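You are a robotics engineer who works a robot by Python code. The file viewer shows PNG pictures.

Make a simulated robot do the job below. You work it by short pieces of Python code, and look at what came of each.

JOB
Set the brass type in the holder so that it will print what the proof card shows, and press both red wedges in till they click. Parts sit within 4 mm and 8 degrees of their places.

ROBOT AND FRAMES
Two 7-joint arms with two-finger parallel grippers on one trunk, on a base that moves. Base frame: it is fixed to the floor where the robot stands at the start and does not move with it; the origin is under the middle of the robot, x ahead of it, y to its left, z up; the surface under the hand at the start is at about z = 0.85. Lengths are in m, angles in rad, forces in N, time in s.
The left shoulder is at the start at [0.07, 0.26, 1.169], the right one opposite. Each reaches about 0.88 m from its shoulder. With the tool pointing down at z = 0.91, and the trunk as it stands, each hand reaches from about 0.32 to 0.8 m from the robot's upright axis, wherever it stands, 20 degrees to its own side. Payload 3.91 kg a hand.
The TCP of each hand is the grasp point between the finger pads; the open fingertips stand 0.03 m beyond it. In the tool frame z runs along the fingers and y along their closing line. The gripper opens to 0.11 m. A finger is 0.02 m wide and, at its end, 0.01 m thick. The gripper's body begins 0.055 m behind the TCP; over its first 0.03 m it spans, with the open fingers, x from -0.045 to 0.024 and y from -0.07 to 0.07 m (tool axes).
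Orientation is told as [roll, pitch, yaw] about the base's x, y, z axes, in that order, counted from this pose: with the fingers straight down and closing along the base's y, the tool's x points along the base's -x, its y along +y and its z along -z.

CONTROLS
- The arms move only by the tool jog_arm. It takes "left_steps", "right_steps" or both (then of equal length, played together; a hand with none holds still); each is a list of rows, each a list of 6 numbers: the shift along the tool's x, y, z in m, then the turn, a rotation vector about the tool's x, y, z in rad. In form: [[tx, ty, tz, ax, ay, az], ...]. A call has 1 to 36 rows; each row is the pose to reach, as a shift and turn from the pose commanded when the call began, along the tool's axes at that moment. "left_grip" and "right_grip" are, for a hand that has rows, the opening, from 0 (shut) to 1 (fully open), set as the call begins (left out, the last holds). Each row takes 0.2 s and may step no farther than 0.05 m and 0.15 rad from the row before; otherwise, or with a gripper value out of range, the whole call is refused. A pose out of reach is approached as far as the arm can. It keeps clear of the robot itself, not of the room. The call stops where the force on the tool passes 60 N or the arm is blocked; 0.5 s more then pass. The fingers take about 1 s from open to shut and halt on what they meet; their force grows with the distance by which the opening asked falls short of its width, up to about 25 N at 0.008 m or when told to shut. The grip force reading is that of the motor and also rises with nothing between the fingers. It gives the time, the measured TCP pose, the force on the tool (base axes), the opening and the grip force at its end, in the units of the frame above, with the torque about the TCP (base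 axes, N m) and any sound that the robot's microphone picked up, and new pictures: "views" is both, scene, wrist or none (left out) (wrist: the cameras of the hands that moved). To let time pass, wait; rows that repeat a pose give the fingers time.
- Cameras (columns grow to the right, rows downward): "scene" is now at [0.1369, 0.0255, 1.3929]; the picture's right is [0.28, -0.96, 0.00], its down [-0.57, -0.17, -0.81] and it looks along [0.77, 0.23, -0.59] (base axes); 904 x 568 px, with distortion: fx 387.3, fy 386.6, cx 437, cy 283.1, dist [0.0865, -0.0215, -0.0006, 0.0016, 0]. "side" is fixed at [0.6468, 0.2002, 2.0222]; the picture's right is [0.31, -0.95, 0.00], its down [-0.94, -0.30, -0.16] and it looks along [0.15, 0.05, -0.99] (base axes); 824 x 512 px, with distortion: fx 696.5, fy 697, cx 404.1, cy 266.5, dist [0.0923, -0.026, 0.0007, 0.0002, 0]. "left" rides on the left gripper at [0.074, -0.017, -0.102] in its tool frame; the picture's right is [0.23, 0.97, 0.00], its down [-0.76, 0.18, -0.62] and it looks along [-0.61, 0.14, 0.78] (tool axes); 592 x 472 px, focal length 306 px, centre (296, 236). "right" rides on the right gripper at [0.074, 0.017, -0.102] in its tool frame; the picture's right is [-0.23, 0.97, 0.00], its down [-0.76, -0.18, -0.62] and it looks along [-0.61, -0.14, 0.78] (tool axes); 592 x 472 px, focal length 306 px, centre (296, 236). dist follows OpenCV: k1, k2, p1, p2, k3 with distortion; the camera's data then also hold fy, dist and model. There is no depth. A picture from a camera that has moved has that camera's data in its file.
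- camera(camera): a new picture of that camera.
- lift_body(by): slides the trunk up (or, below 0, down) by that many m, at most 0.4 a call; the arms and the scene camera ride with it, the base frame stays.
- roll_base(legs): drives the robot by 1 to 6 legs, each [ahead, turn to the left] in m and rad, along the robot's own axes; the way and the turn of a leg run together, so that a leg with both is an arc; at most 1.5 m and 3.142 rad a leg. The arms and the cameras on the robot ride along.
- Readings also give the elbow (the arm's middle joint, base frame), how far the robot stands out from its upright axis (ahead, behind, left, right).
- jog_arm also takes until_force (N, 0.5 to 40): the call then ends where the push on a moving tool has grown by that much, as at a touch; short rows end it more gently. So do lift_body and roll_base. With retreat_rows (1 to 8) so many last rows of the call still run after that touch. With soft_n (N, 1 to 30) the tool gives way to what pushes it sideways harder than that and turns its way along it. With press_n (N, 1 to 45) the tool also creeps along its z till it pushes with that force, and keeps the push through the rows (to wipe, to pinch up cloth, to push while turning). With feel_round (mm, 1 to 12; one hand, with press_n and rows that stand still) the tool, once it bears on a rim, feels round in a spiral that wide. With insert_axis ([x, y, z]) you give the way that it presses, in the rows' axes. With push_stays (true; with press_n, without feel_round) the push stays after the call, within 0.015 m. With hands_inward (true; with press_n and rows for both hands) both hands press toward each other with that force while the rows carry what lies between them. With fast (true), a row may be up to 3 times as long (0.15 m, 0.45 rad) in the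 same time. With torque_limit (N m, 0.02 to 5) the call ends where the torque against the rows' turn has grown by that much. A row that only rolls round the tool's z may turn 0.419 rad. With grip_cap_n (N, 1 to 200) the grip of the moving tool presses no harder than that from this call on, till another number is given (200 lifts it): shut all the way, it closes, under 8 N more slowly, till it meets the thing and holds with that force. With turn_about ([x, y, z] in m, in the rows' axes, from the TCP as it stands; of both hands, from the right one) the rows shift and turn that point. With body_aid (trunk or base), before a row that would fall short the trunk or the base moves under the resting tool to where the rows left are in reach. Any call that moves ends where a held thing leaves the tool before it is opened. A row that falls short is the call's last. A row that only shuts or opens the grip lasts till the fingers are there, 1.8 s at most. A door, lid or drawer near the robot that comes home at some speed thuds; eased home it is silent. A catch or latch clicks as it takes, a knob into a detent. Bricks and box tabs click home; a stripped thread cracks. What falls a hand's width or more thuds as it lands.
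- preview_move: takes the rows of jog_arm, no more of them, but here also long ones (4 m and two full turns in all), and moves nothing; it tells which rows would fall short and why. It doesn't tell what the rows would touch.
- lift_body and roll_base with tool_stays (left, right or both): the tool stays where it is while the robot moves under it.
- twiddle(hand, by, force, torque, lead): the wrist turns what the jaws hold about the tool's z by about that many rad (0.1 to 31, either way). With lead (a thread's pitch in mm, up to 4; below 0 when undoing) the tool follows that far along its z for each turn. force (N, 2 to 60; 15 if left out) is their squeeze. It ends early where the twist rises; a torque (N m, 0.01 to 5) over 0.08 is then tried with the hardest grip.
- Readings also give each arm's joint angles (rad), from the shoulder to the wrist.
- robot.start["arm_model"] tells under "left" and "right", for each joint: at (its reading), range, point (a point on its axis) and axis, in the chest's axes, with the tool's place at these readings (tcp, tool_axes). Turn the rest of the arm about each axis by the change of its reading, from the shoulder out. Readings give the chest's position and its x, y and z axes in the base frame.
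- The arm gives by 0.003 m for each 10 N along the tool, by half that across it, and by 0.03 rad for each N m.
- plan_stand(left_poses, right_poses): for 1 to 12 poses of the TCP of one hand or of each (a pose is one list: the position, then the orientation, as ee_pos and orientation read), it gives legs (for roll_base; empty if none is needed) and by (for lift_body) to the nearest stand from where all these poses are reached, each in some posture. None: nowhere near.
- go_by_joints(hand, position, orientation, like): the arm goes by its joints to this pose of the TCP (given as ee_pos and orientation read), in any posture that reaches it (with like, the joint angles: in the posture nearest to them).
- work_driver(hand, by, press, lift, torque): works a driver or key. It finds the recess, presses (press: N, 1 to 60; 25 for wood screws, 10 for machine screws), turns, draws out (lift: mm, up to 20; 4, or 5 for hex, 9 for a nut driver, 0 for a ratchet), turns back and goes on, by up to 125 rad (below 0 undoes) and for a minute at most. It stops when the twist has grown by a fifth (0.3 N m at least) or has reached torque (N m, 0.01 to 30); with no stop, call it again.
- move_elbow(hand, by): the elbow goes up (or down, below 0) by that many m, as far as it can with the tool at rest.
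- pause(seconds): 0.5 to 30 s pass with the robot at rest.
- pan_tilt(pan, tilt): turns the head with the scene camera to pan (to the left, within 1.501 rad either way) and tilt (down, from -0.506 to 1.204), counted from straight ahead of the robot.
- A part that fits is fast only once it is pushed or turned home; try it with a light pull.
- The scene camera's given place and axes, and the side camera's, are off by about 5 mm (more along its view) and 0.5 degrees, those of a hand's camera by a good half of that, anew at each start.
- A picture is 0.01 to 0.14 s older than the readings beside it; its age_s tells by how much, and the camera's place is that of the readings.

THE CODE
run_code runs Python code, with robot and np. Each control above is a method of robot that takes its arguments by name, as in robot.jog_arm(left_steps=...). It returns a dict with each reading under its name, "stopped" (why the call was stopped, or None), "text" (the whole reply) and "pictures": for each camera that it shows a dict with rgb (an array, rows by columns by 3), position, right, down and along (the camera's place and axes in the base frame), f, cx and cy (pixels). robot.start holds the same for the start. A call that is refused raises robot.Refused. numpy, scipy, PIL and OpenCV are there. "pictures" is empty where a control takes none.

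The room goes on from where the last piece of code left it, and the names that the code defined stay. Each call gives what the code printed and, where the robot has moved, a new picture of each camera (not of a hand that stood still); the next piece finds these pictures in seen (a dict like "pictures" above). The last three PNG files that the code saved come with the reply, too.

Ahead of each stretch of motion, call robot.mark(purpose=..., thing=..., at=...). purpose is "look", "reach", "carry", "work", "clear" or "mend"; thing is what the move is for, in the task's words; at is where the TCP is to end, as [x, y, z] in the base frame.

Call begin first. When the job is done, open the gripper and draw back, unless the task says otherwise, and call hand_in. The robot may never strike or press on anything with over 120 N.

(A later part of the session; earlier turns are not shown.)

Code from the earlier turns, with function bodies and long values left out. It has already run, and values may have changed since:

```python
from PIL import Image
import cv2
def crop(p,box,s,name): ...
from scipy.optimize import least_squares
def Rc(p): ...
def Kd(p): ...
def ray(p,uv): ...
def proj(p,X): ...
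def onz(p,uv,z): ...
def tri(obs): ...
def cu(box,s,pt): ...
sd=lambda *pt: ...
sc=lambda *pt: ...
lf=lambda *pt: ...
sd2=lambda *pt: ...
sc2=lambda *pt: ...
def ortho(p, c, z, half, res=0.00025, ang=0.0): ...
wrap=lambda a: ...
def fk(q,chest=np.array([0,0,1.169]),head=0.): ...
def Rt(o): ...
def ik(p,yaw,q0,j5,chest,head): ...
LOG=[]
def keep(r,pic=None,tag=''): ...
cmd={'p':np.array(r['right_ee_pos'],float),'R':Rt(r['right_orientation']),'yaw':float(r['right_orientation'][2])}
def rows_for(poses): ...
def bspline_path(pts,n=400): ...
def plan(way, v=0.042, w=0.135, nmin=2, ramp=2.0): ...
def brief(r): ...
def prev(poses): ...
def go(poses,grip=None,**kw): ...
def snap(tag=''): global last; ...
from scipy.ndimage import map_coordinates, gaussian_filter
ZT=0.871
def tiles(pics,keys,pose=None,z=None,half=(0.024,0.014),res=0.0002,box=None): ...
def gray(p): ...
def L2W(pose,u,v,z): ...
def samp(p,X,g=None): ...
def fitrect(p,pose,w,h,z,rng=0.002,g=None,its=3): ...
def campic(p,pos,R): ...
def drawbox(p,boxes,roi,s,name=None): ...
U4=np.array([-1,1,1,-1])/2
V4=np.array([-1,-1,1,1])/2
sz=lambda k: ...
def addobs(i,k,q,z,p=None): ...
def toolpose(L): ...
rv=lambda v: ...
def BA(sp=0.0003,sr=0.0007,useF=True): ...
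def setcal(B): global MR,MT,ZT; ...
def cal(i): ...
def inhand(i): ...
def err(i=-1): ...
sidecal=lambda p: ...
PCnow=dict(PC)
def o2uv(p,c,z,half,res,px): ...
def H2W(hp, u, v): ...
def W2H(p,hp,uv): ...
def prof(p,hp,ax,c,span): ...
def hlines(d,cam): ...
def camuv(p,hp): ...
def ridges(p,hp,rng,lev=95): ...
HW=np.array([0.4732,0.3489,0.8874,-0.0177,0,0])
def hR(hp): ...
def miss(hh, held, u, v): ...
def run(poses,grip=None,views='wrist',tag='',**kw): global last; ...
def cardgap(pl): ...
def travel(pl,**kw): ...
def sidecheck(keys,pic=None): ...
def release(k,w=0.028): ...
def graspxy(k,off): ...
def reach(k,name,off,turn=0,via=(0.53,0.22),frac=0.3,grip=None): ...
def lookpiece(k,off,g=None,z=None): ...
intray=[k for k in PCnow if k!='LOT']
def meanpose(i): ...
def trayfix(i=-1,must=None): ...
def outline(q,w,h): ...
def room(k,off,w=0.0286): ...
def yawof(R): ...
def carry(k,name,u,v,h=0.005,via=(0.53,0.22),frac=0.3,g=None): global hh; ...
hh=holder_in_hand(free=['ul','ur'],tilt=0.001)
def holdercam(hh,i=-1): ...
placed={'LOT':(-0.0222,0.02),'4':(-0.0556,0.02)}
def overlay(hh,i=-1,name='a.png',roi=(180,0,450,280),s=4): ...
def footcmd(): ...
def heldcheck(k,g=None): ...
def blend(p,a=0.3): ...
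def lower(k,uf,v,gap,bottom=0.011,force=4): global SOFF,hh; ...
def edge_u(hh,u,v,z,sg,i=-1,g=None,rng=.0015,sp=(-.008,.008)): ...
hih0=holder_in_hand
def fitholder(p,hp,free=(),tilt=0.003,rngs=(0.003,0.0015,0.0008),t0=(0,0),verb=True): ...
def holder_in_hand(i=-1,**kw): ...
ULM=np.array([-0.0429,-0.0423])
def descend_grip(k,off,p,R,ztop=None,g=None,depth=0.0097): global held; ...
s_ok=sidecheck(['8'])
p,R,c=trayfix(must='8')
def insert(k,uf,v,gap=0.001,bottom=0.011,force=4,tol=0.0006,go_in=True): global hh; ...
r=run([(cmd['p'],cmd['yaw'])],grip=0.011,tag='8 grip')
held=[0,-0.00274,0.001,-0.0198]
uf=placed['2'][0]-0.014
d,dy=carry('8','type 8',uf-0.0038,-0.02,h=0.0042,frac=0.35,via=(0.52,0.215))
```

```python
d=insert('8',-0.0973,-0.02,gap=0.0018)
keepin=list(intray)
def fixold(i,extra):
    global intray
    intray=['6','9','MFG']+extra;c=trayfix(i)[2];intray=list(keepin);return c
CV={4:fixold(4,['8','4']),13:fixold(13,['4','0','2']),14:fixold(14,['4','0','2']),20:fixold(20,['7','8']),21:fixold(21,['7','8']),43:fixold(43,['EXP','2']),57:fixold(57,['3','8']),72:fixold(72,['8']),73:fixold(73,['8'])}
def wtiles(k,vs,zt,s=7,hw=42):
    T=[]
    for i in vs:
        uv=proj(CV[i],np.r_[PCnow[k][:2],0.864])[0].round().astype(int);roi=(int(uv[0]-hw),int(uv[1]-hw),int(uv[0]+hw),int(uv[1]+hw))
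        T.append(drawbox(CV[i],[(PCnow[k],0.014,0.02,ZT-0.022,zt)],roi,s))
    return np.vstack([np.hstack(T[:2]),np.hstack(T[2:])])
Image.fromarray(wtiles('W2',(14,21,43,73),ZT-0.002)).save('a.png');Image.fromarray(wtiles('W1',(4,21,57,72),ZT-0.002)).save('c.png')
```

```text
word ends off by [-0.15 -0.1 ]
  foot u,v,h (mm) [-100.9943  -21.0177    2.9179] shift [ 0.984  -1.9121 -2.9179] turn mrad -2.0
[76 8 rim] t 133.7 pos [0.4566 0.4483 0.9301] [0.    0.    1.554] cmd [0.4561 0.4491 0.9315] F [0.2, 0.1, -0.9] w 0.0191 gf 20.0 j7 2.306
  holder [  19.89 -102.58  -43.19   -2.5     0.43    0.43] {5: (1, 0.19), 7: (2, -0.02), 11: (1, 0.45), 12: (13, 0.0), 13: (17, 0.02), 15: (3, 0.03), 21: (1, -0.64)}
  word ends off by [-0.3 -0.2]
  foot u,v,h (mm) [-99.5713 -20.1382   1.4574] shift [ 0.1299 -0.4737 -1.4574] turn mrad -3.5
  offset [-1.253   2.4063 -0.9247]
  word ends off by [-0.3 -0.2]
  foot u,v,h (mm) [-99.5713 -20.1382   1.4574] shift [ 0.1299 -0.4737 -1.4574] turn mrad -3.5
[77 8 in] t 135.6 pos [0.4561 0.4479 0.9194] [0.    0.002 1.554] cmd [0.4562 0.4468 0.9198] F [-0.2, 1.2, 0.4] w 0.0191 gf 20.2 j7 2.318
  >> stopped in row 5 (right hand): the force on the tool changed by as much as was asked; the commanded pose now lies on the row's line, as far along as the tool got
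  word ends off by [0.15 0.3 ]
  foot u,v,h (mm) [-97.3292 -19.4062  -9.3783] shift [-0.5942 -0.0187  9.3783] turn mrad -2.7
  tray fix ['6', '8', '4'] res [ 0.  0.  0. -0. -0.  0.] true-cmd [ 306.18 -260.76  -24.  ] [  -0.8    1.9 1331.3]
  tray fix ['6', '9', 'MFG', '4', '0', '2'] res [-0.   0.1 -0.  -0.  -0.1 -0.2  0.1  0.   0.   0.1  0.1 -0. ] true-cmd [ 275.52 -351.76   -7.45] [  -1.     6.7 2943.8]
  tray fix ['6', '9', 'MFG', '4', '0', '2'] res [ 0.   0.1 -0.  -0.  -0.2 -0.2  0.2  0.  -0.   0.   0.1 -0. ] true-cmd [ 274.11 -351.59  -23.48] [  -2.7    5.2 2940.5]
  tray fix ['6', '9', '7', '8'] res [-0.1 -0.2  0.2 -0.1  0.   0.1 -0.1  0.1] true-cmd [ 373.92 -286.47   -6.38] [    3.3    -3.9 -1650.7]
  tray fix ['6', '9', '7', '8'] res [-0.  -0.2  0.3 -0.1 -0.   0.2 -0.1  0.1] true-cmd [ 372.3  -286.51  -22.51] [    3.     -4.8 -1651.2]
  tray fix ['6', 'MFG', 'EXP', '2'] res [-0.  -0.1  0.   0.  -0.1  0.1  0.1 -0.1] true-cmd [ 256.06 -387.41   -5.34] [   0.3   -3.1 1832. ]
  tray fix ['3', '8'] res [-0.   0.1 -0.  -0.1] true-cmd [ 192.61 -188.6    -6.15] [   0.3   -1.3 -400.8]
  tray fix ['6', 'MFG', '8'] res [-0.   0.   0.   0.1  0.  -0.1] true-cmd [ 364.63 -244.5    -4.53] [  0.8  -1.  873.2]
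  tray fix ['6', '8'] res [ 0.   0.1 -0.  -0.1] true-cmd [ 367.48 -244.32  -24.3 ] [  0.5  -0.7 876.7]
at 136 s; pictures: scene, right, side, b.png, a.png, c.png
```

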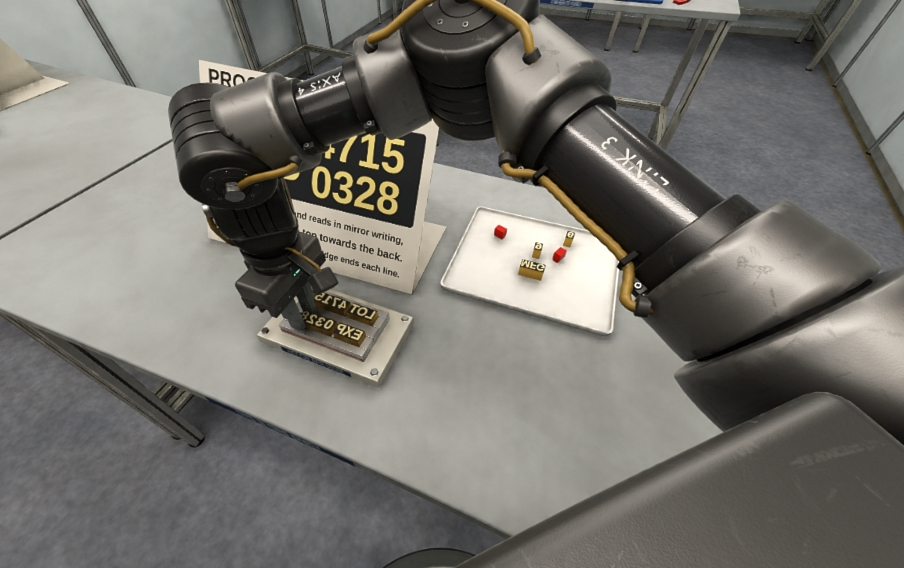

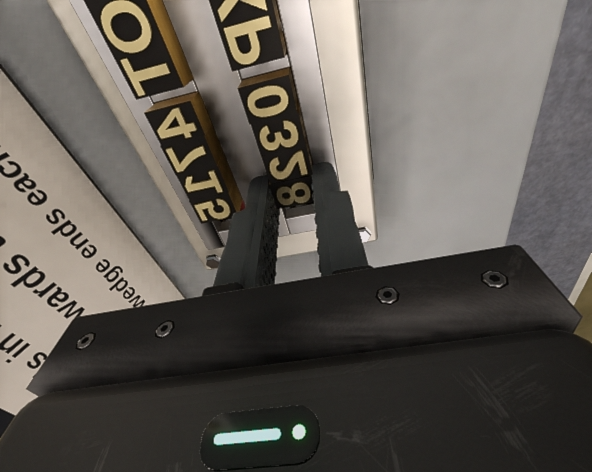

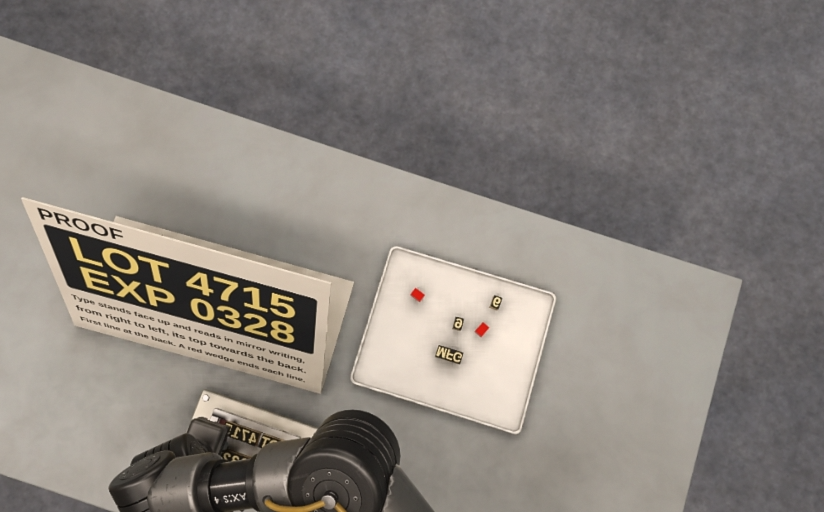

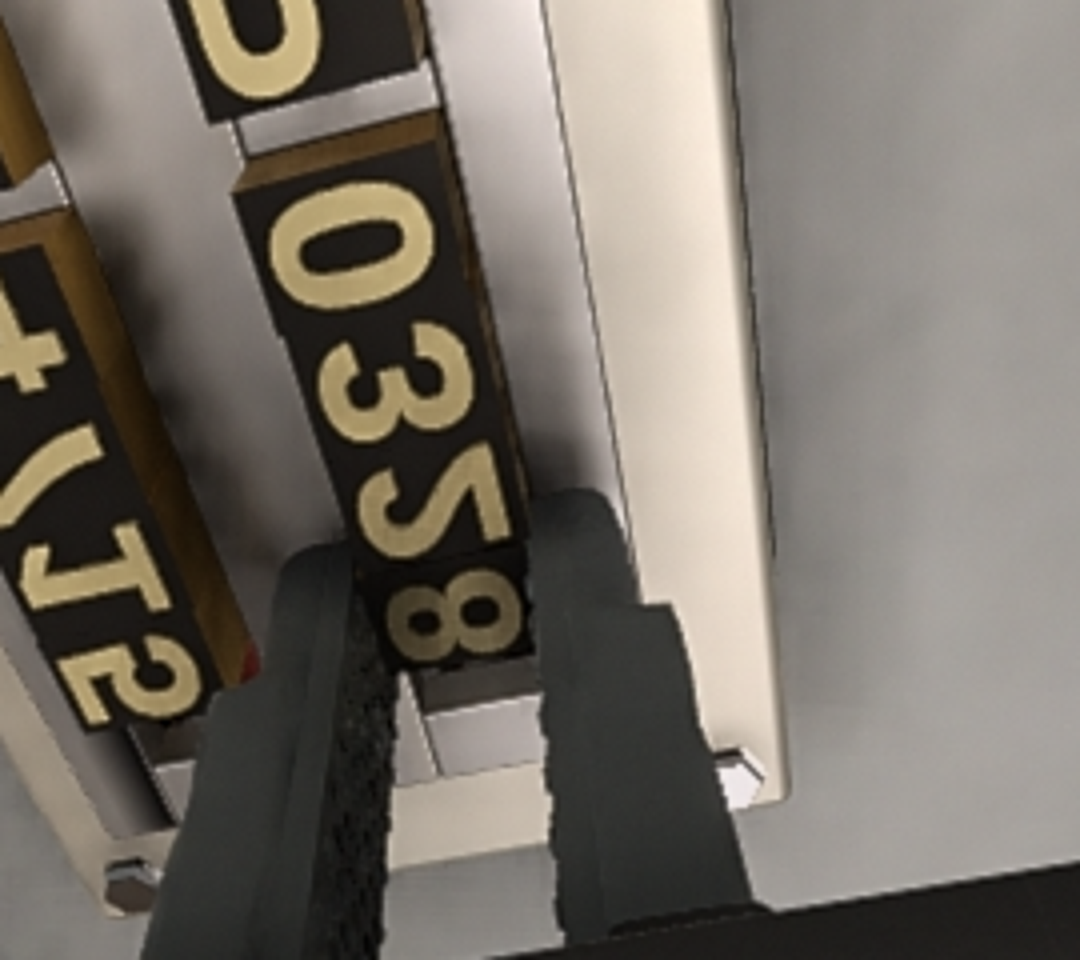

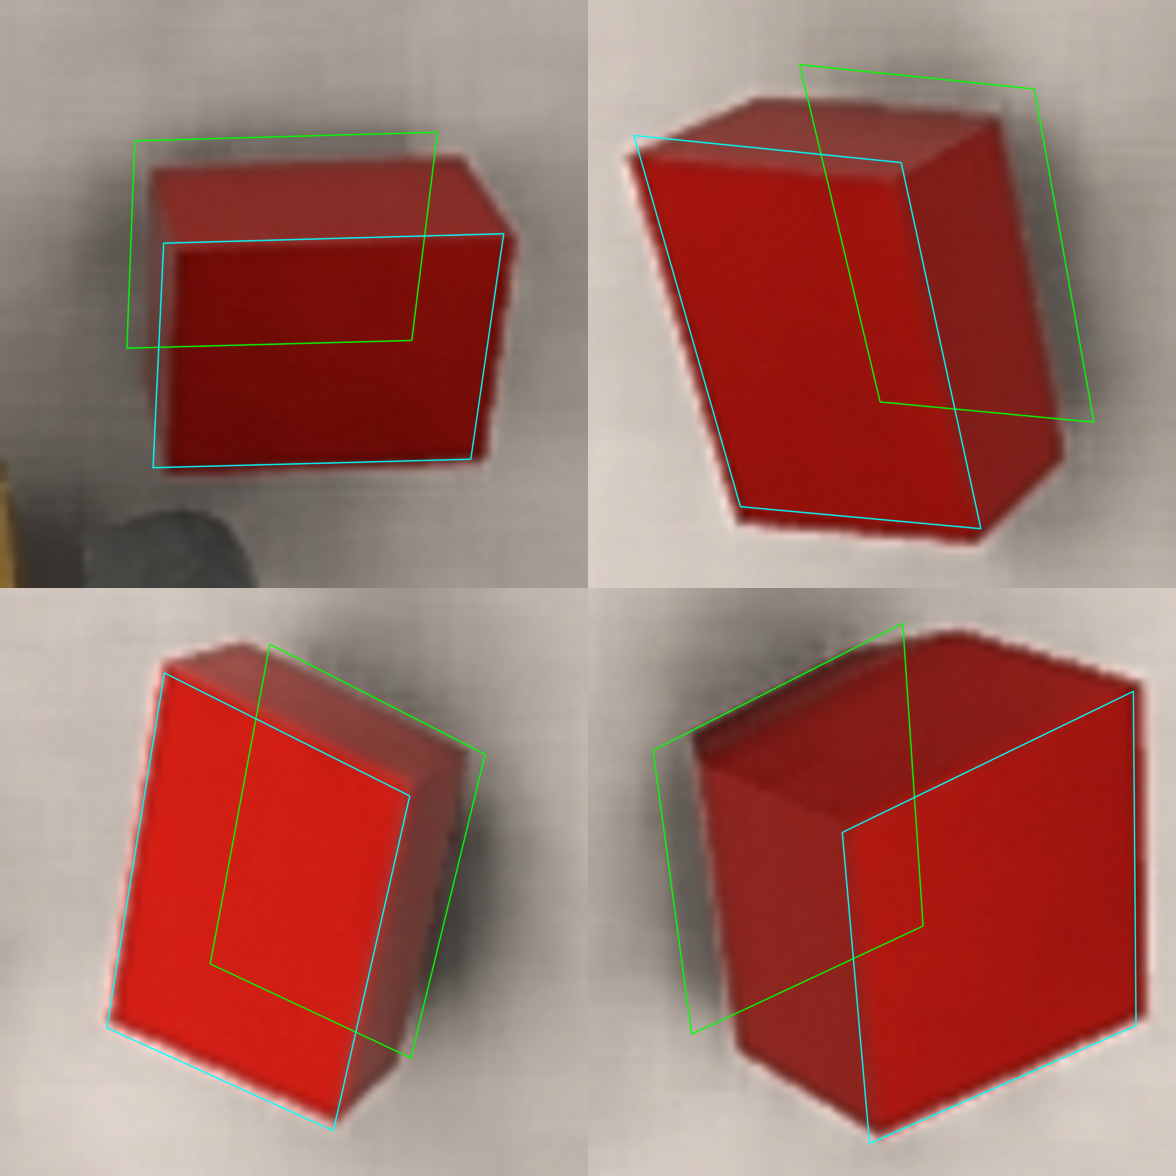

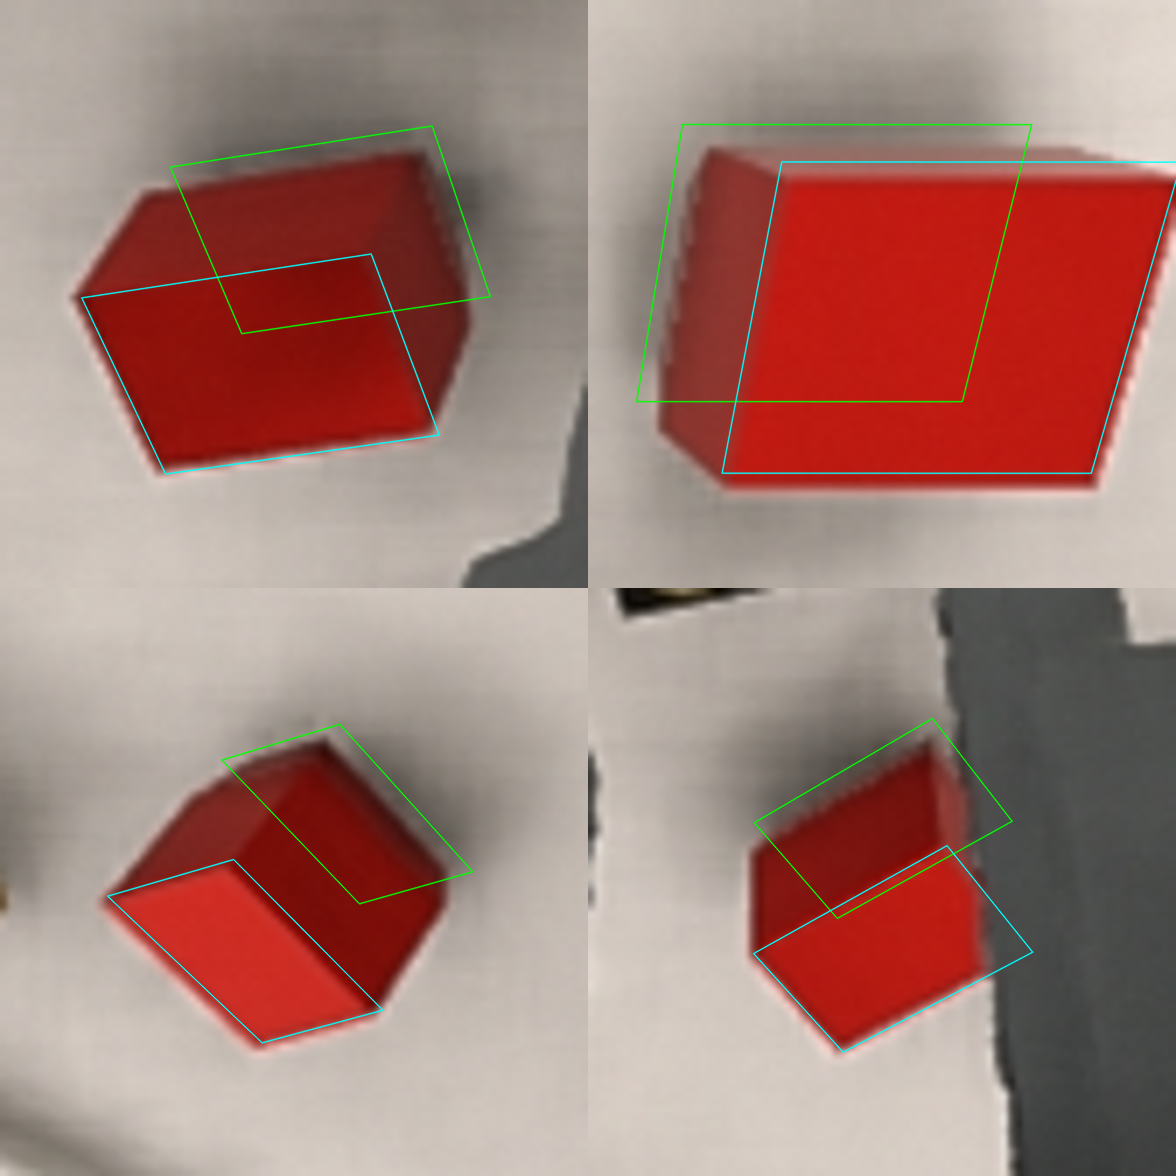

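```python
placed['8']=(-0.0974,-0.02)
from scipy.spatial import ConvexHull
def redcontour(p,X):
    uv=proj(p,X)[0].round().astype(int);x0,y0=max(uv[0]-55,0),max(uv[1]-55,0)
    a=cv2.resize(p['rgb'][y0:uv[1]+55,x0:uv[0]+55],None,fx=4,fy=4,interpolation=cv2.INTER_CUBIC).astype(float)
    m=((a[...,0]-a[...,1])>0.33*a[...,0]+8)&(a[...,1]-a[...,2]<0.12*a[...,0]+4)
    cs,_=cv2.findContours(m.astype(np.uint8),cv2.RETR_EXTERNAL,cv2.CHAIN_APPROX_NONE);c=max(cs,key=cv2.contourArea)[::6,0]
    return (c+.5)/4-.5+[x0,y0]
def wpts(q,zt,W,H,ch,ins,zb):
    return np.vstack([L2W(q,U4*W,V4*H,zt),L2W(q,U4*W,V4*H,zb+ch),L2W(q,U4*(W-2*ins),V4*(H-2*ins),zb)])
def sil(p,X,C):
    e=ConvexHull(proj(p,X)).equations;return (C@e[:,:2].T+e[:,2]).max(1)
DD=[(0,i,redcontour(CV[i],np.r_[PCnow['W1'][:2],.866])) for i in (4,20,21,57)]+[(1,i,redcontour(CV[i],np.r_[PCnow['W2'][:2],.866])) for i in (4,13,14,20,21,43,72,73)]
def f(x): return np.concatenate([sil(CV[i],wpts(x[3*j:3*j+3],*x[6:11],ZT-0.022),C) for j,i,C in DD])
R_=least_squares(f,np.r_[PCnow['W1'],PCnow['W2'],ZT-0.0015,.014,.02,.004,.0015],loss='soft_l1',f_scale=.3,x_scale=1e-3)
print(R_.x*1e3,np.median(abs(R_.fun)),'top below type top',(ZT-R_.x[6])*1e3)
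WG=R_.x[7:11].copy();ZW=R_.x[6];PCnow['W1']=R_.x[:3].copy();PCnow['W2']=R_.x[3:6].copy()
```

```text
[ 789.2893  226.6043 1239.7248  766.6734  108.7819 -417.7814  874.9383   13.4273   19.6557    5.446     1.8565] 0.25399647216499943 top below type top 0.8172147972496102
at 136 s; pictures: none, as the robot has not moved
```

```python
def wside(k):
    pic=robot.camera(camera='side')['pictures']['side'];s=sidecal(pic)
    q,W,H=fitrect(s,PCnow[k],0.014,0.02,ZW,g=pic['rgb'][...,1].astype(np.float32));e=(q-PCnow[k])*[1e3,1e3,57.3];print('  side',k,e.round(1),W,H)
    rgb=np.array([samp(s,np.r_[PCnow[k][:2],ZW][None],pic['rgb'][...,j].astype(np.float32))[0] for j in range(3)])
    return np.hypot(*e[:2])<1.5 and rgb[0]>2*rgb[1]
def lookwedge(off,z):
    p=inhand(-1);C=redcontour(p,[0,-off,z-0.008])
    f=lambda x:np.r_[sil(p,wpts(x[:3],x[3],*WG,x[3]-(ZW-ZT+0.022)),C),(x[3]-z)/0.0003]
    R_=least_squares(f,[0,-off,0,z],loss='soft_l1',f_scale=.3,x_scale=1e-3);x=R_.x
    print('  wedge in hand',(x*[1e3,1e3,57.3,1e3]).round(2),'z prior',round(z*1e3,2),'res',np.median(abs(R_.fun)).round(2))
    drawbox(p,[(x[:3],0.0137,0.0198,x[3]-0.016,x[3])],(190,80,410,260),5,'a.png');return x
s_ok=wside('W2')
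release('type 8',0.027)
assert s_ok
r=reach('W2','red wedge for the first line',0.0045,frac=0.25,via=(0.52,0.23))
p,R,c=trayfix()
x=lookwedge(0.0045,ZW-p[2])
Image.fromarray(ortho(sidecal(robot.camera(camera='side')['pictures']['side']),H2W(HW,-0.06,0),0.9,(0.09,0.055),0.0002,HW[3])[:,::-1]).save('b.png')
```

```text
side W2 [-0.8  0.5 -0.4] 0.013899999999999997 0.021149999999999995
[78 release] t 136.2 pos [0.4562 0.4482 0.9192] [0.    0.002 1.554] cmd [0.4562 0.4468 0.9198] F [0.3, -1.0, 0.5] w 0.0272 gf 0.1 j7 2.318
card gap 0.085
16 rows: every row is in reach
[79 W2 hover] t 139.8 pos [0.7684 0.1132 0.9159] [0.003 0.003 1.157] cmd [0.7685 0.1129 0.914 ] F [0.6, 1.0, 0.6] w 0.0272 gf 0.1 j7 1.911
  tray fix ['9'] res [ 0. -0.] true-cmd [-0.53  0.35  1.01] [-1.2  3.6  3.5]
  wedge in hand [  0.63  -4.31  -0.44 -40.84] z prior -40.07 res 0.17
at 140 s; pictures: scene, right, side, a.png, b.png
```

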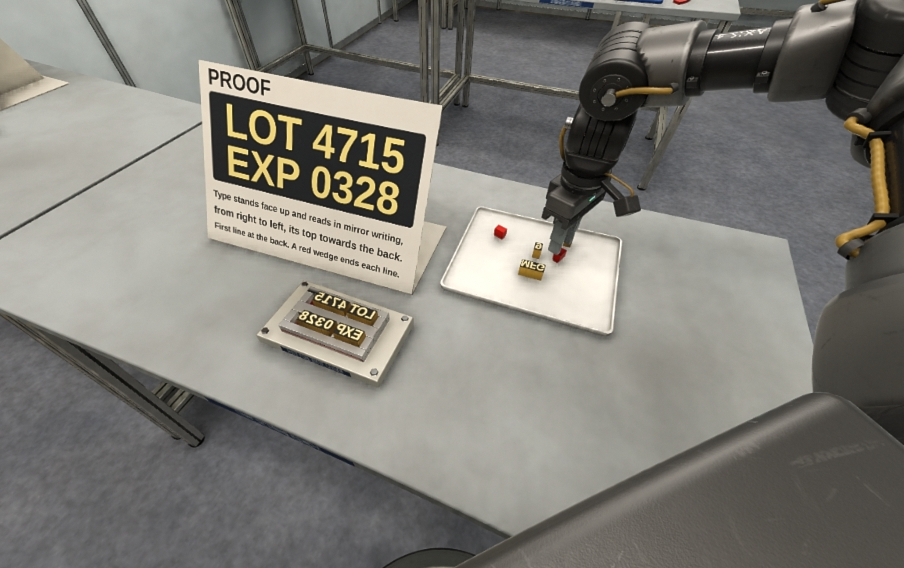

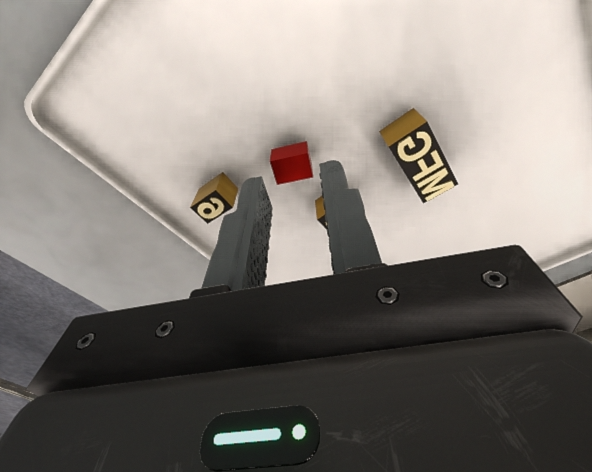

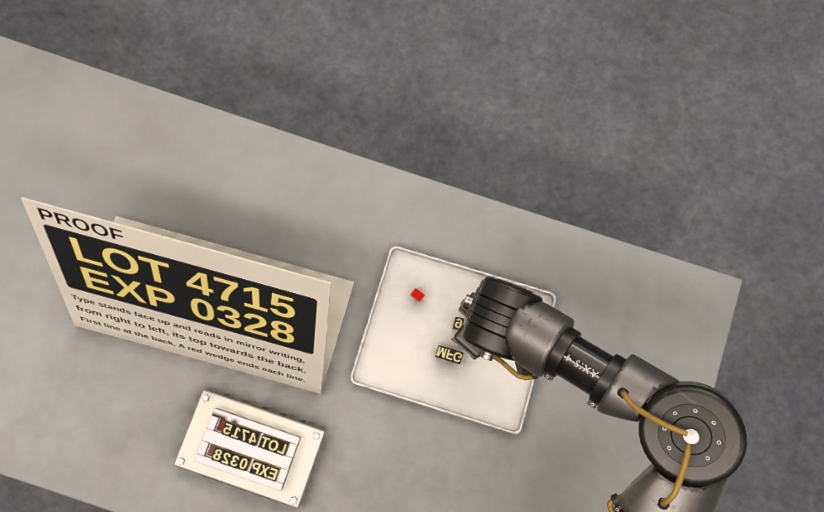

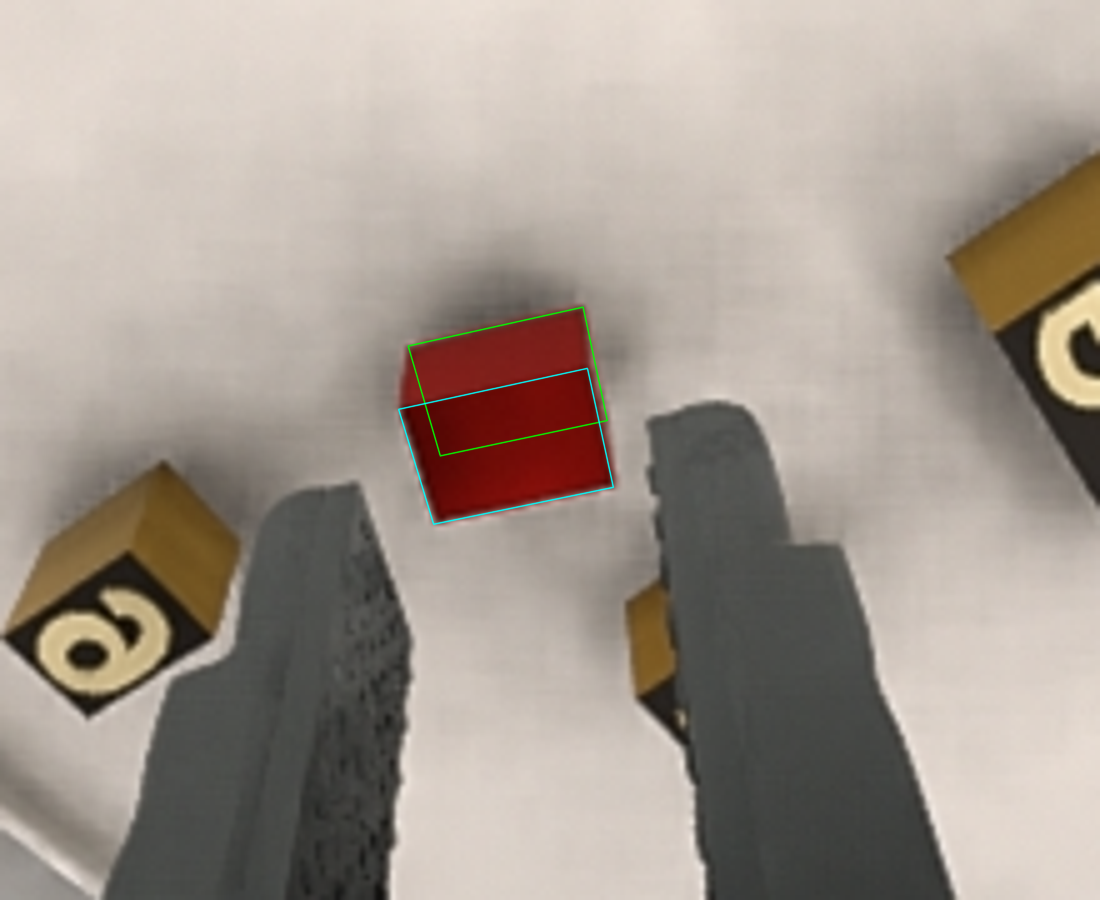

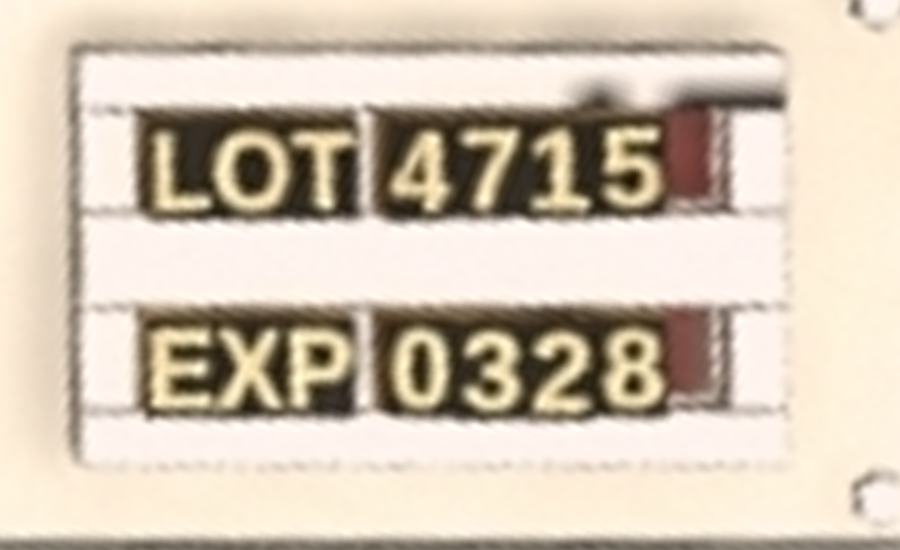

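```python
def take_wedge(k,x,off=0.0045):
    global held
    M=rv([0,0,cmd['yaw']-np.pi/2]);t=cmd['p']+M@np.array([x[0]*.7,(x[1]+off)*.7,x[3]+0.0215]);y=cmd['yaw']+x[2]*.7
    dz=cmd['p'][2]-t[2]
    r=run([(t+[0,0,dz*.72],y),(t+[0,0,dz*.25],y),(t,y)],tag=k+' pre');assert not r['stopped']
    p,R,c=trayfix();x=lookwedge(off,ZW-p[2])
    assert abs(x[0])<0.002 and -0.0066<x[1]<-0.0026 and abs(x[2])<.06
    r=run([(t,y)],grip=0.0,tag=k+' grip');assert 0.016<r['right_grip_width']<0.0215
    held=[0,x[1]+0.0001,0.001,x[3]+0.0003+0.0008];intray.remove(k)
def heldcheck(k,g=None):
    p=inhand(-1);z=held[3]-0.0008;d=np.arange(-.002,.002,.00005);N,T=np.meshgrid(-(0.0069+d),np.linspace(-.004,.008,40))
    rgb=p['rgb'].astype(np.float32);I=samp(p,L2W(held[:3],N,T,z),rgb[...,1]).mean(0)
    print('  held',np.array(held)*1e3,'far edge shift',d[np.gradient(gaussian_filter(I,5,mode='nearest')).argmax()]*1e3)
take_wedge('W2',x);heldcheck('W2')
OFFS=np.array([-0.0009,0.002,-0.0006])
UW=-0.1120
d,dy=carry('W2','red wedge for the first line',UW-0.003,0.02,h=0.0045,frac=0.25,via=(0.53,0.225))
overlay(hh,roi=(170,0,450,290))
drawbox(inhand(-1),[(held[:3],0.0138,0.0198,held[3]-0.0168,held[3]-0.0008)],(250,140,335,215),12,'b.png');
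```

```text
[80 W2 pre] t 140.8 pos [0.7692 0.114  0.8956] [-0.007 -0.005  1.146] cmd [0.769  0.1128 0.8947] F [0.3, 0.1, -0.5] w 0.0272 gf 0.0 j7 1.923
  tray fix ['9'] res [-0. -0.] true-cmd [-0.72  0.37  0.27] [ 1.1 -7.1 -1.4]
  wedge in hand [  0.36  -4.24  -0.51 -21.07] z prior -19.99 res 0.29
[81 W2 grip] t 141.4 pos [0.7693 0.114  0.8956] [-0.007 -0.003  1.146] cmd [0.769  0.1128 0.8947] F [0.0, -0.4, -0.6] w 0.0191 gf 25.1 j7 1.923
  held [  0.      -4.1435   1.     -19.9745] far edge shift -0.4500000000000027
card gap 0.076
18 rows: every row is in reach
[82 W2 over] t 145.5 pos [0.4967 0.4661 0.9358] [-0.002  0.005  1.553] cmd [0.4962 0.4657 0.9345] F [-0.6, 0.2, 0.3] w 0.0191 gf 24.8 j7 2.196
  held [  0.      -4.1435   1.     -19.9745] far edge shift -0.4500000000000027
  holder [ -20.64 -118.71  -48.13   -1.29   -3.2     0.31] {7: (2, 0.01), 10: (2, -0.03), 12: (10, 0.0), 13: (17, 0.01), 15: (8, 0.04), 18: (1, -0.67), 23: (4, -0.16)}
  word ends off by [-0.1  1.3]
  foot u,v,h (mm) [-114.5726   20.4879    6.5321] shift [-0.4803  0.436  -6.5321] turn mrad -2.3
at 146 s; pictures: scene, right, side, a.png, b.png
```

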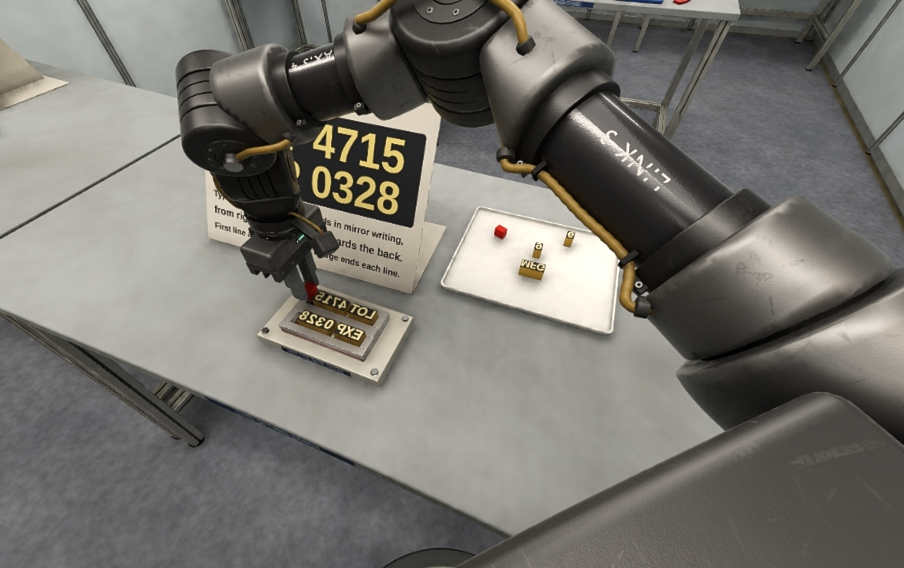

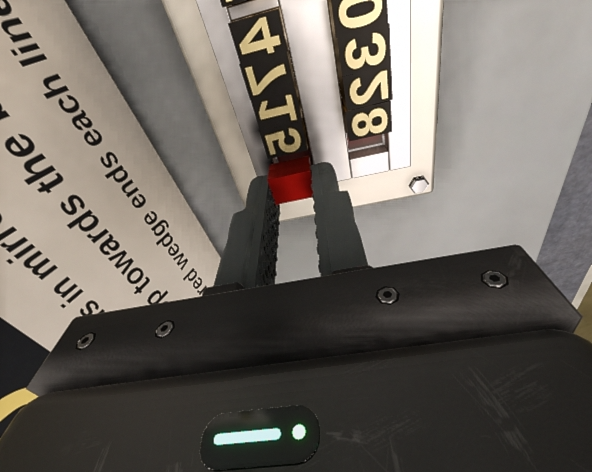

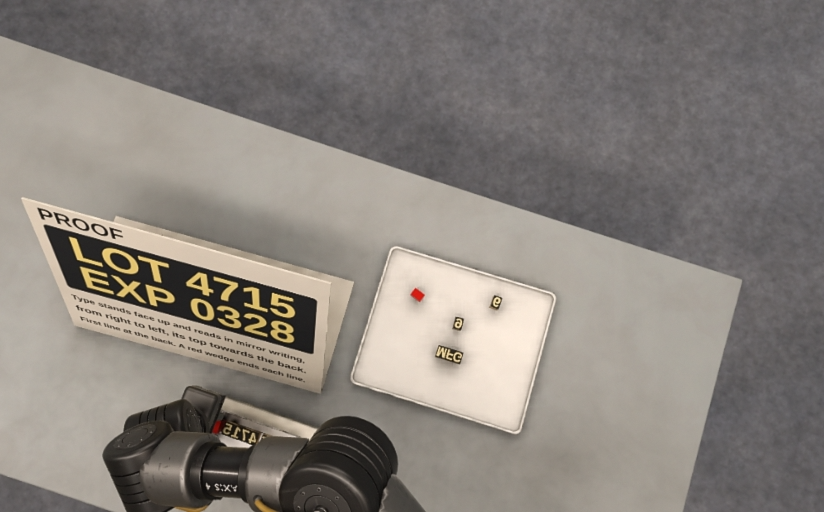

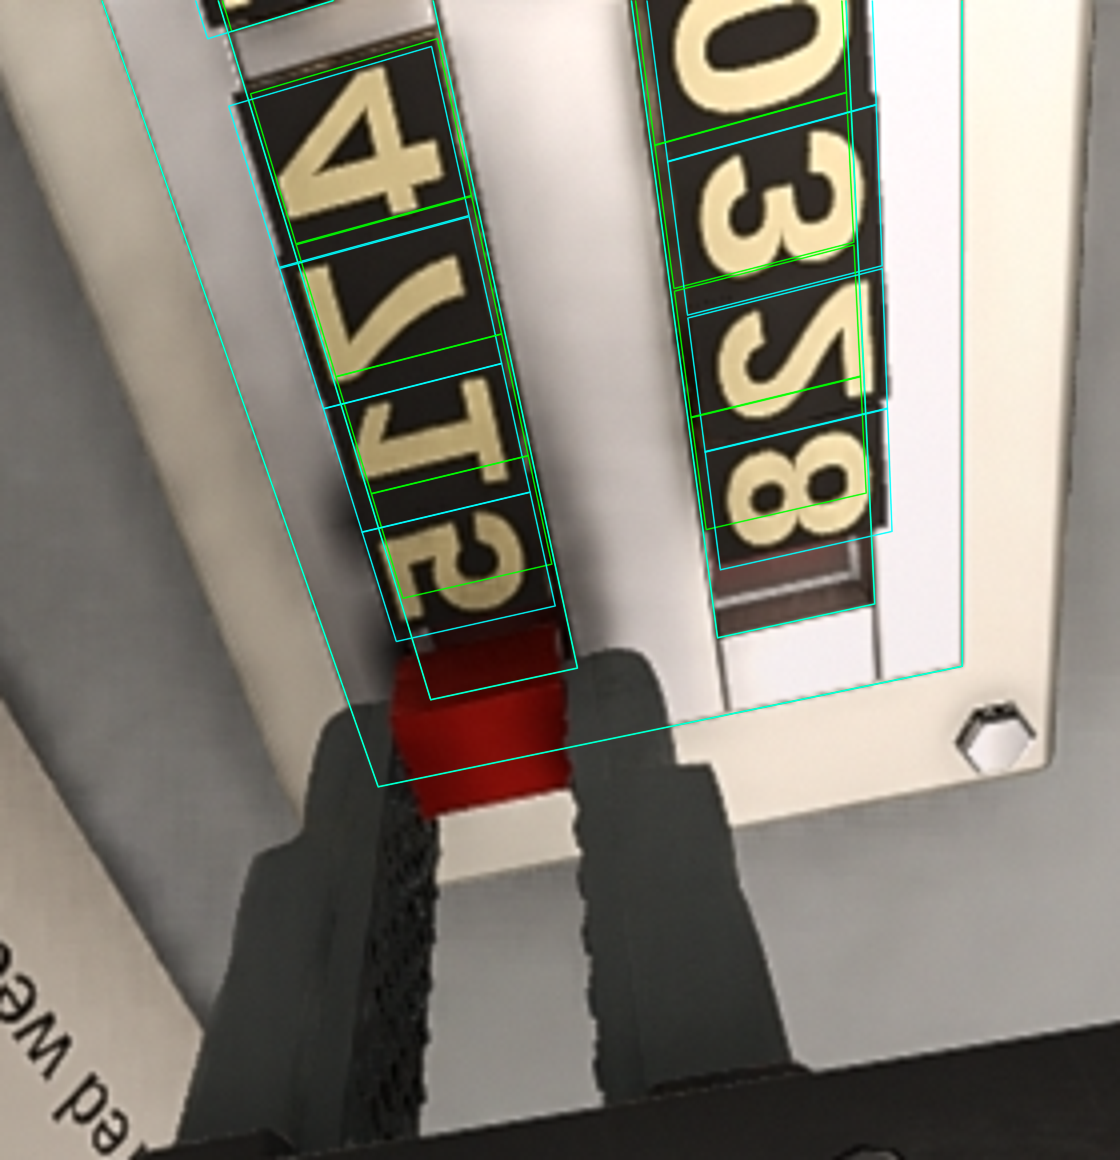

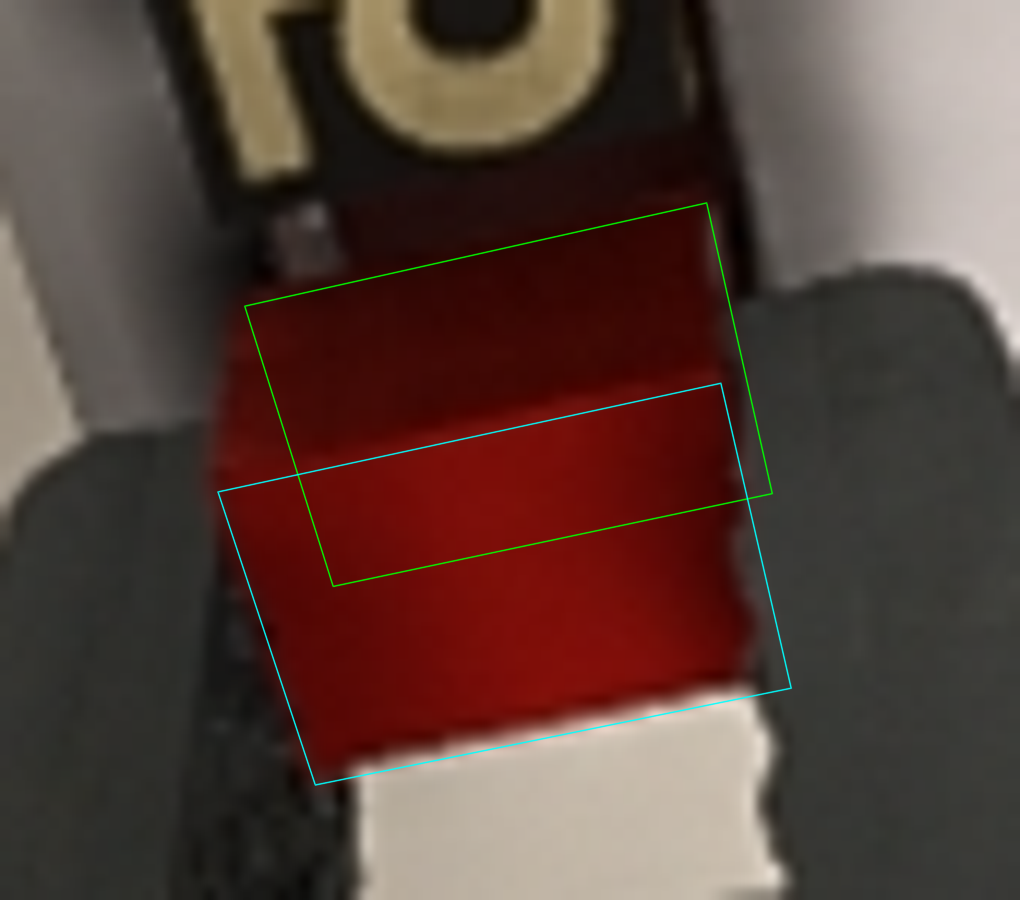

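```python
held=[0,-0.00455,0.001,-0.0202]
def holder_in_hand(i=-1,**kw):
    h_=hih0(i,**kw);c=holdercam(h_,i);e=[]
    for u,v in zip(ULM,(.02,-.02)):
        if proj(c,[[v-.008,-u-.002,.013],[v+.008,-u-.002,.013]])[:,1].min()>0: e.append(edge_u(h_,u,v,0.013,-1,i,rng=.0025)-u)
    e=np.array(e);print('  word ends off by',(e*1e3).round(2))
    if len(e) and np.ptp(e)<0.0006: h_[:3]+=hR(h_)@np.array([0,-e.mean(),0])
    return h_
def press_wedge(k,name,v,force=20):
    global hh
    d=insert(k,UW,v,gap=0.0002,tol=0.0009,go_in=False)
    t=cmd['p']+d*[.8,.8,1];y=cmd['yaw']
    robot.mark(purpose="work",thing=name,at=[float(t[0]),float(t[1]),float(t[2]-0.009)])
    r=run([(t+[0,0,-a*1e-3],y) for a in [1,3.5,5.5,7]+list(np.arange(8,10.1+force*.3,1.0))],until_force=force,tag=k+' press')
    print([l for l in r['text'].split('\n') if 'sound' in l or 'click' in l or 'moment' in l])
    hh=holder_in_hand(tilt=0.0015);d,dy=miss(hh,held,UW,v);heldcheck(k)
    crop(LOG[-1]['pic'],(180,40,450,280),4,'b.png');return r
r=press_wedge('W2','red wedge of the first line',0.02)
```

```text
word ends off by []
  foot u,v,h (mm) [-114.4828   20.4432    6.0186] shift [-0.4836 -2.2746 -6.0186] turn mrad -2.9
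[83 W2 rim] t 146.1 pos [0.4962 0.4637 0.9296] [-0.002  0.005  1.553] cmd [0.4958 0.4634 0.9296] F [0.6, 0.3, 0.4] w 0.0191 gf 24.6 j7 2.204
  holder [ -19.93 -116.3   -43.38   -0.72    3.96    0.04] {7: (2, -0.02), 10: (2, 0.08), 12: (10, -0.0), 13: (18, 0.0), 15: (7, 0.03), 23: (4, -0.2)}
  word ends off by []
  foot u,v,h (mm) [-111.7697   19.8492    0.7379] shift [ 0.1584  0.4275 -0.7379] turn mrad -1.7
  offset [-0.7073  1.4538  0.782 ]
[84 W2 press] t 149.2 pos [0.4963 0.4635 0.9191] [-0.002  0.     1.555] cmd [0.4959 0.4637 0.9128] F [0.5, 1.9, 15.0] w 0.0191 gf 25.2 j7 2.201
  >> heard: snap
['left_moment: [-0.02, -0.01, 0.04]', 'right_moment: [-0.14, 0.04, 0.04]']
  holder [ -20.28 -117.16  -31.78   -2.25   -1.2     2.04] {7: (2, -0.02), 10: (2, 0.01), 12: (10, -0.0), 13: (18, -0.02), 15: (7, 0.06), 23: (4, -0.24)}
  word ends off by []
  foot u,v,h (mm) [-112.6719   20.0523  -10.239 ] shift [-0.0642 -0.6708 10.239 ] turn mrad -3.2
  held [  0.    -4.55   1.   -20.2 ] far edge shift 0.09999999999999636
at 149 s; pictures: scene, right, side, b.png
```

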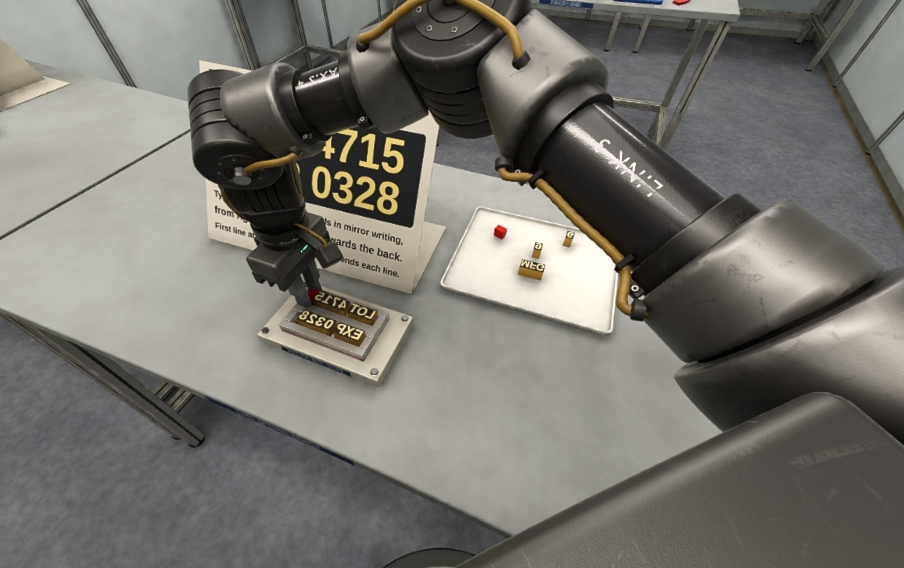

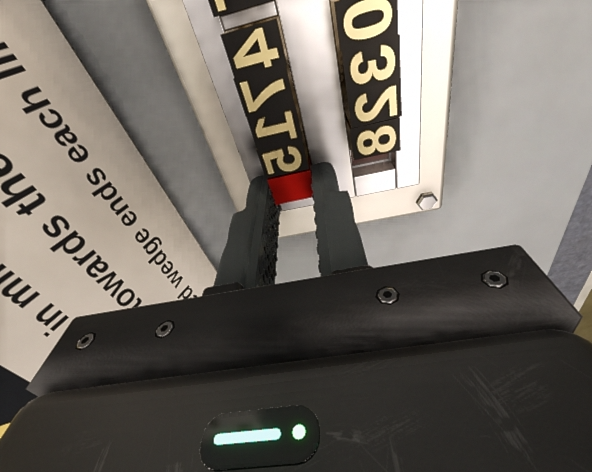

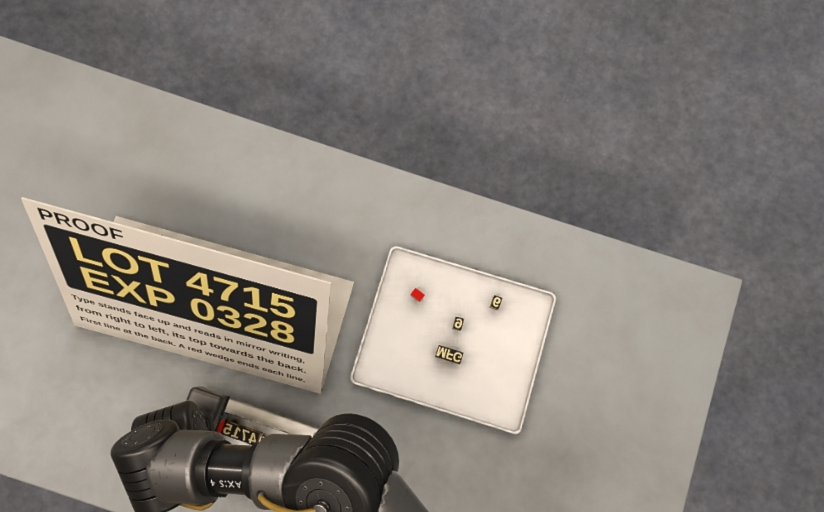

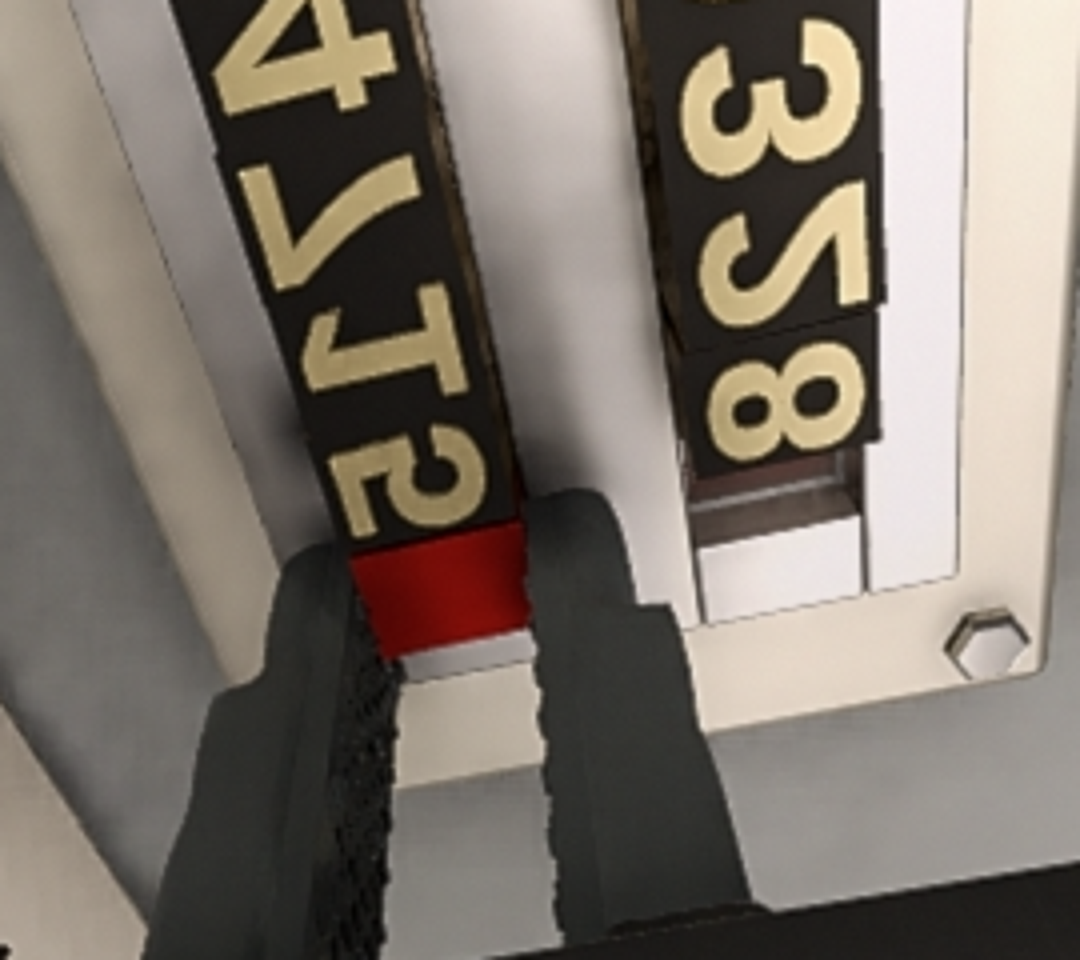

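```python
c=cmd['p'].copy();y=cmd['yaw']
r=run([([c[0],c[1],z],y) for z in (0.916,0.9185,0.920,0.9208)],tag='W2 pull')
hh=holder_in_hand(tilt=0.0015);d,dy=miss(hh,held,UW,0.02);heldcheck('W2')
crop(LOG[-1]['pic'],(180,40,450,280),4,'b.png')
```

```text
[85 W2 pull] t 150.1 pos [0.4964 0.4635 0.9191] [0.    0.    1.555] cmd [0.4959 0.4637 0.9208] F [-0.7, 1.9, -4.9] w 0.0191 gf 24.8 j7 2.204
  holder [ -20.36 -117.18  -31.83   -2.56   -0.8     0.16] {7: (2, -0.02), 10: (2, 0.01), 12: (9, -0.01), 13: (18, -0.04), 15: (7, 0.02), 23: (4, -0.24)}
  word ends off by []
  foot u,v,h (mm) [-112.6934   20.069   -10.2735] shift [-0.0812 -0.6921 10.2735] turn mrad -3.6
  held [  0.    -4.55   1.   -20.2 ] far edge shift 0.09999999999999636
at 150 s; pictures: scene, side, b.png
```

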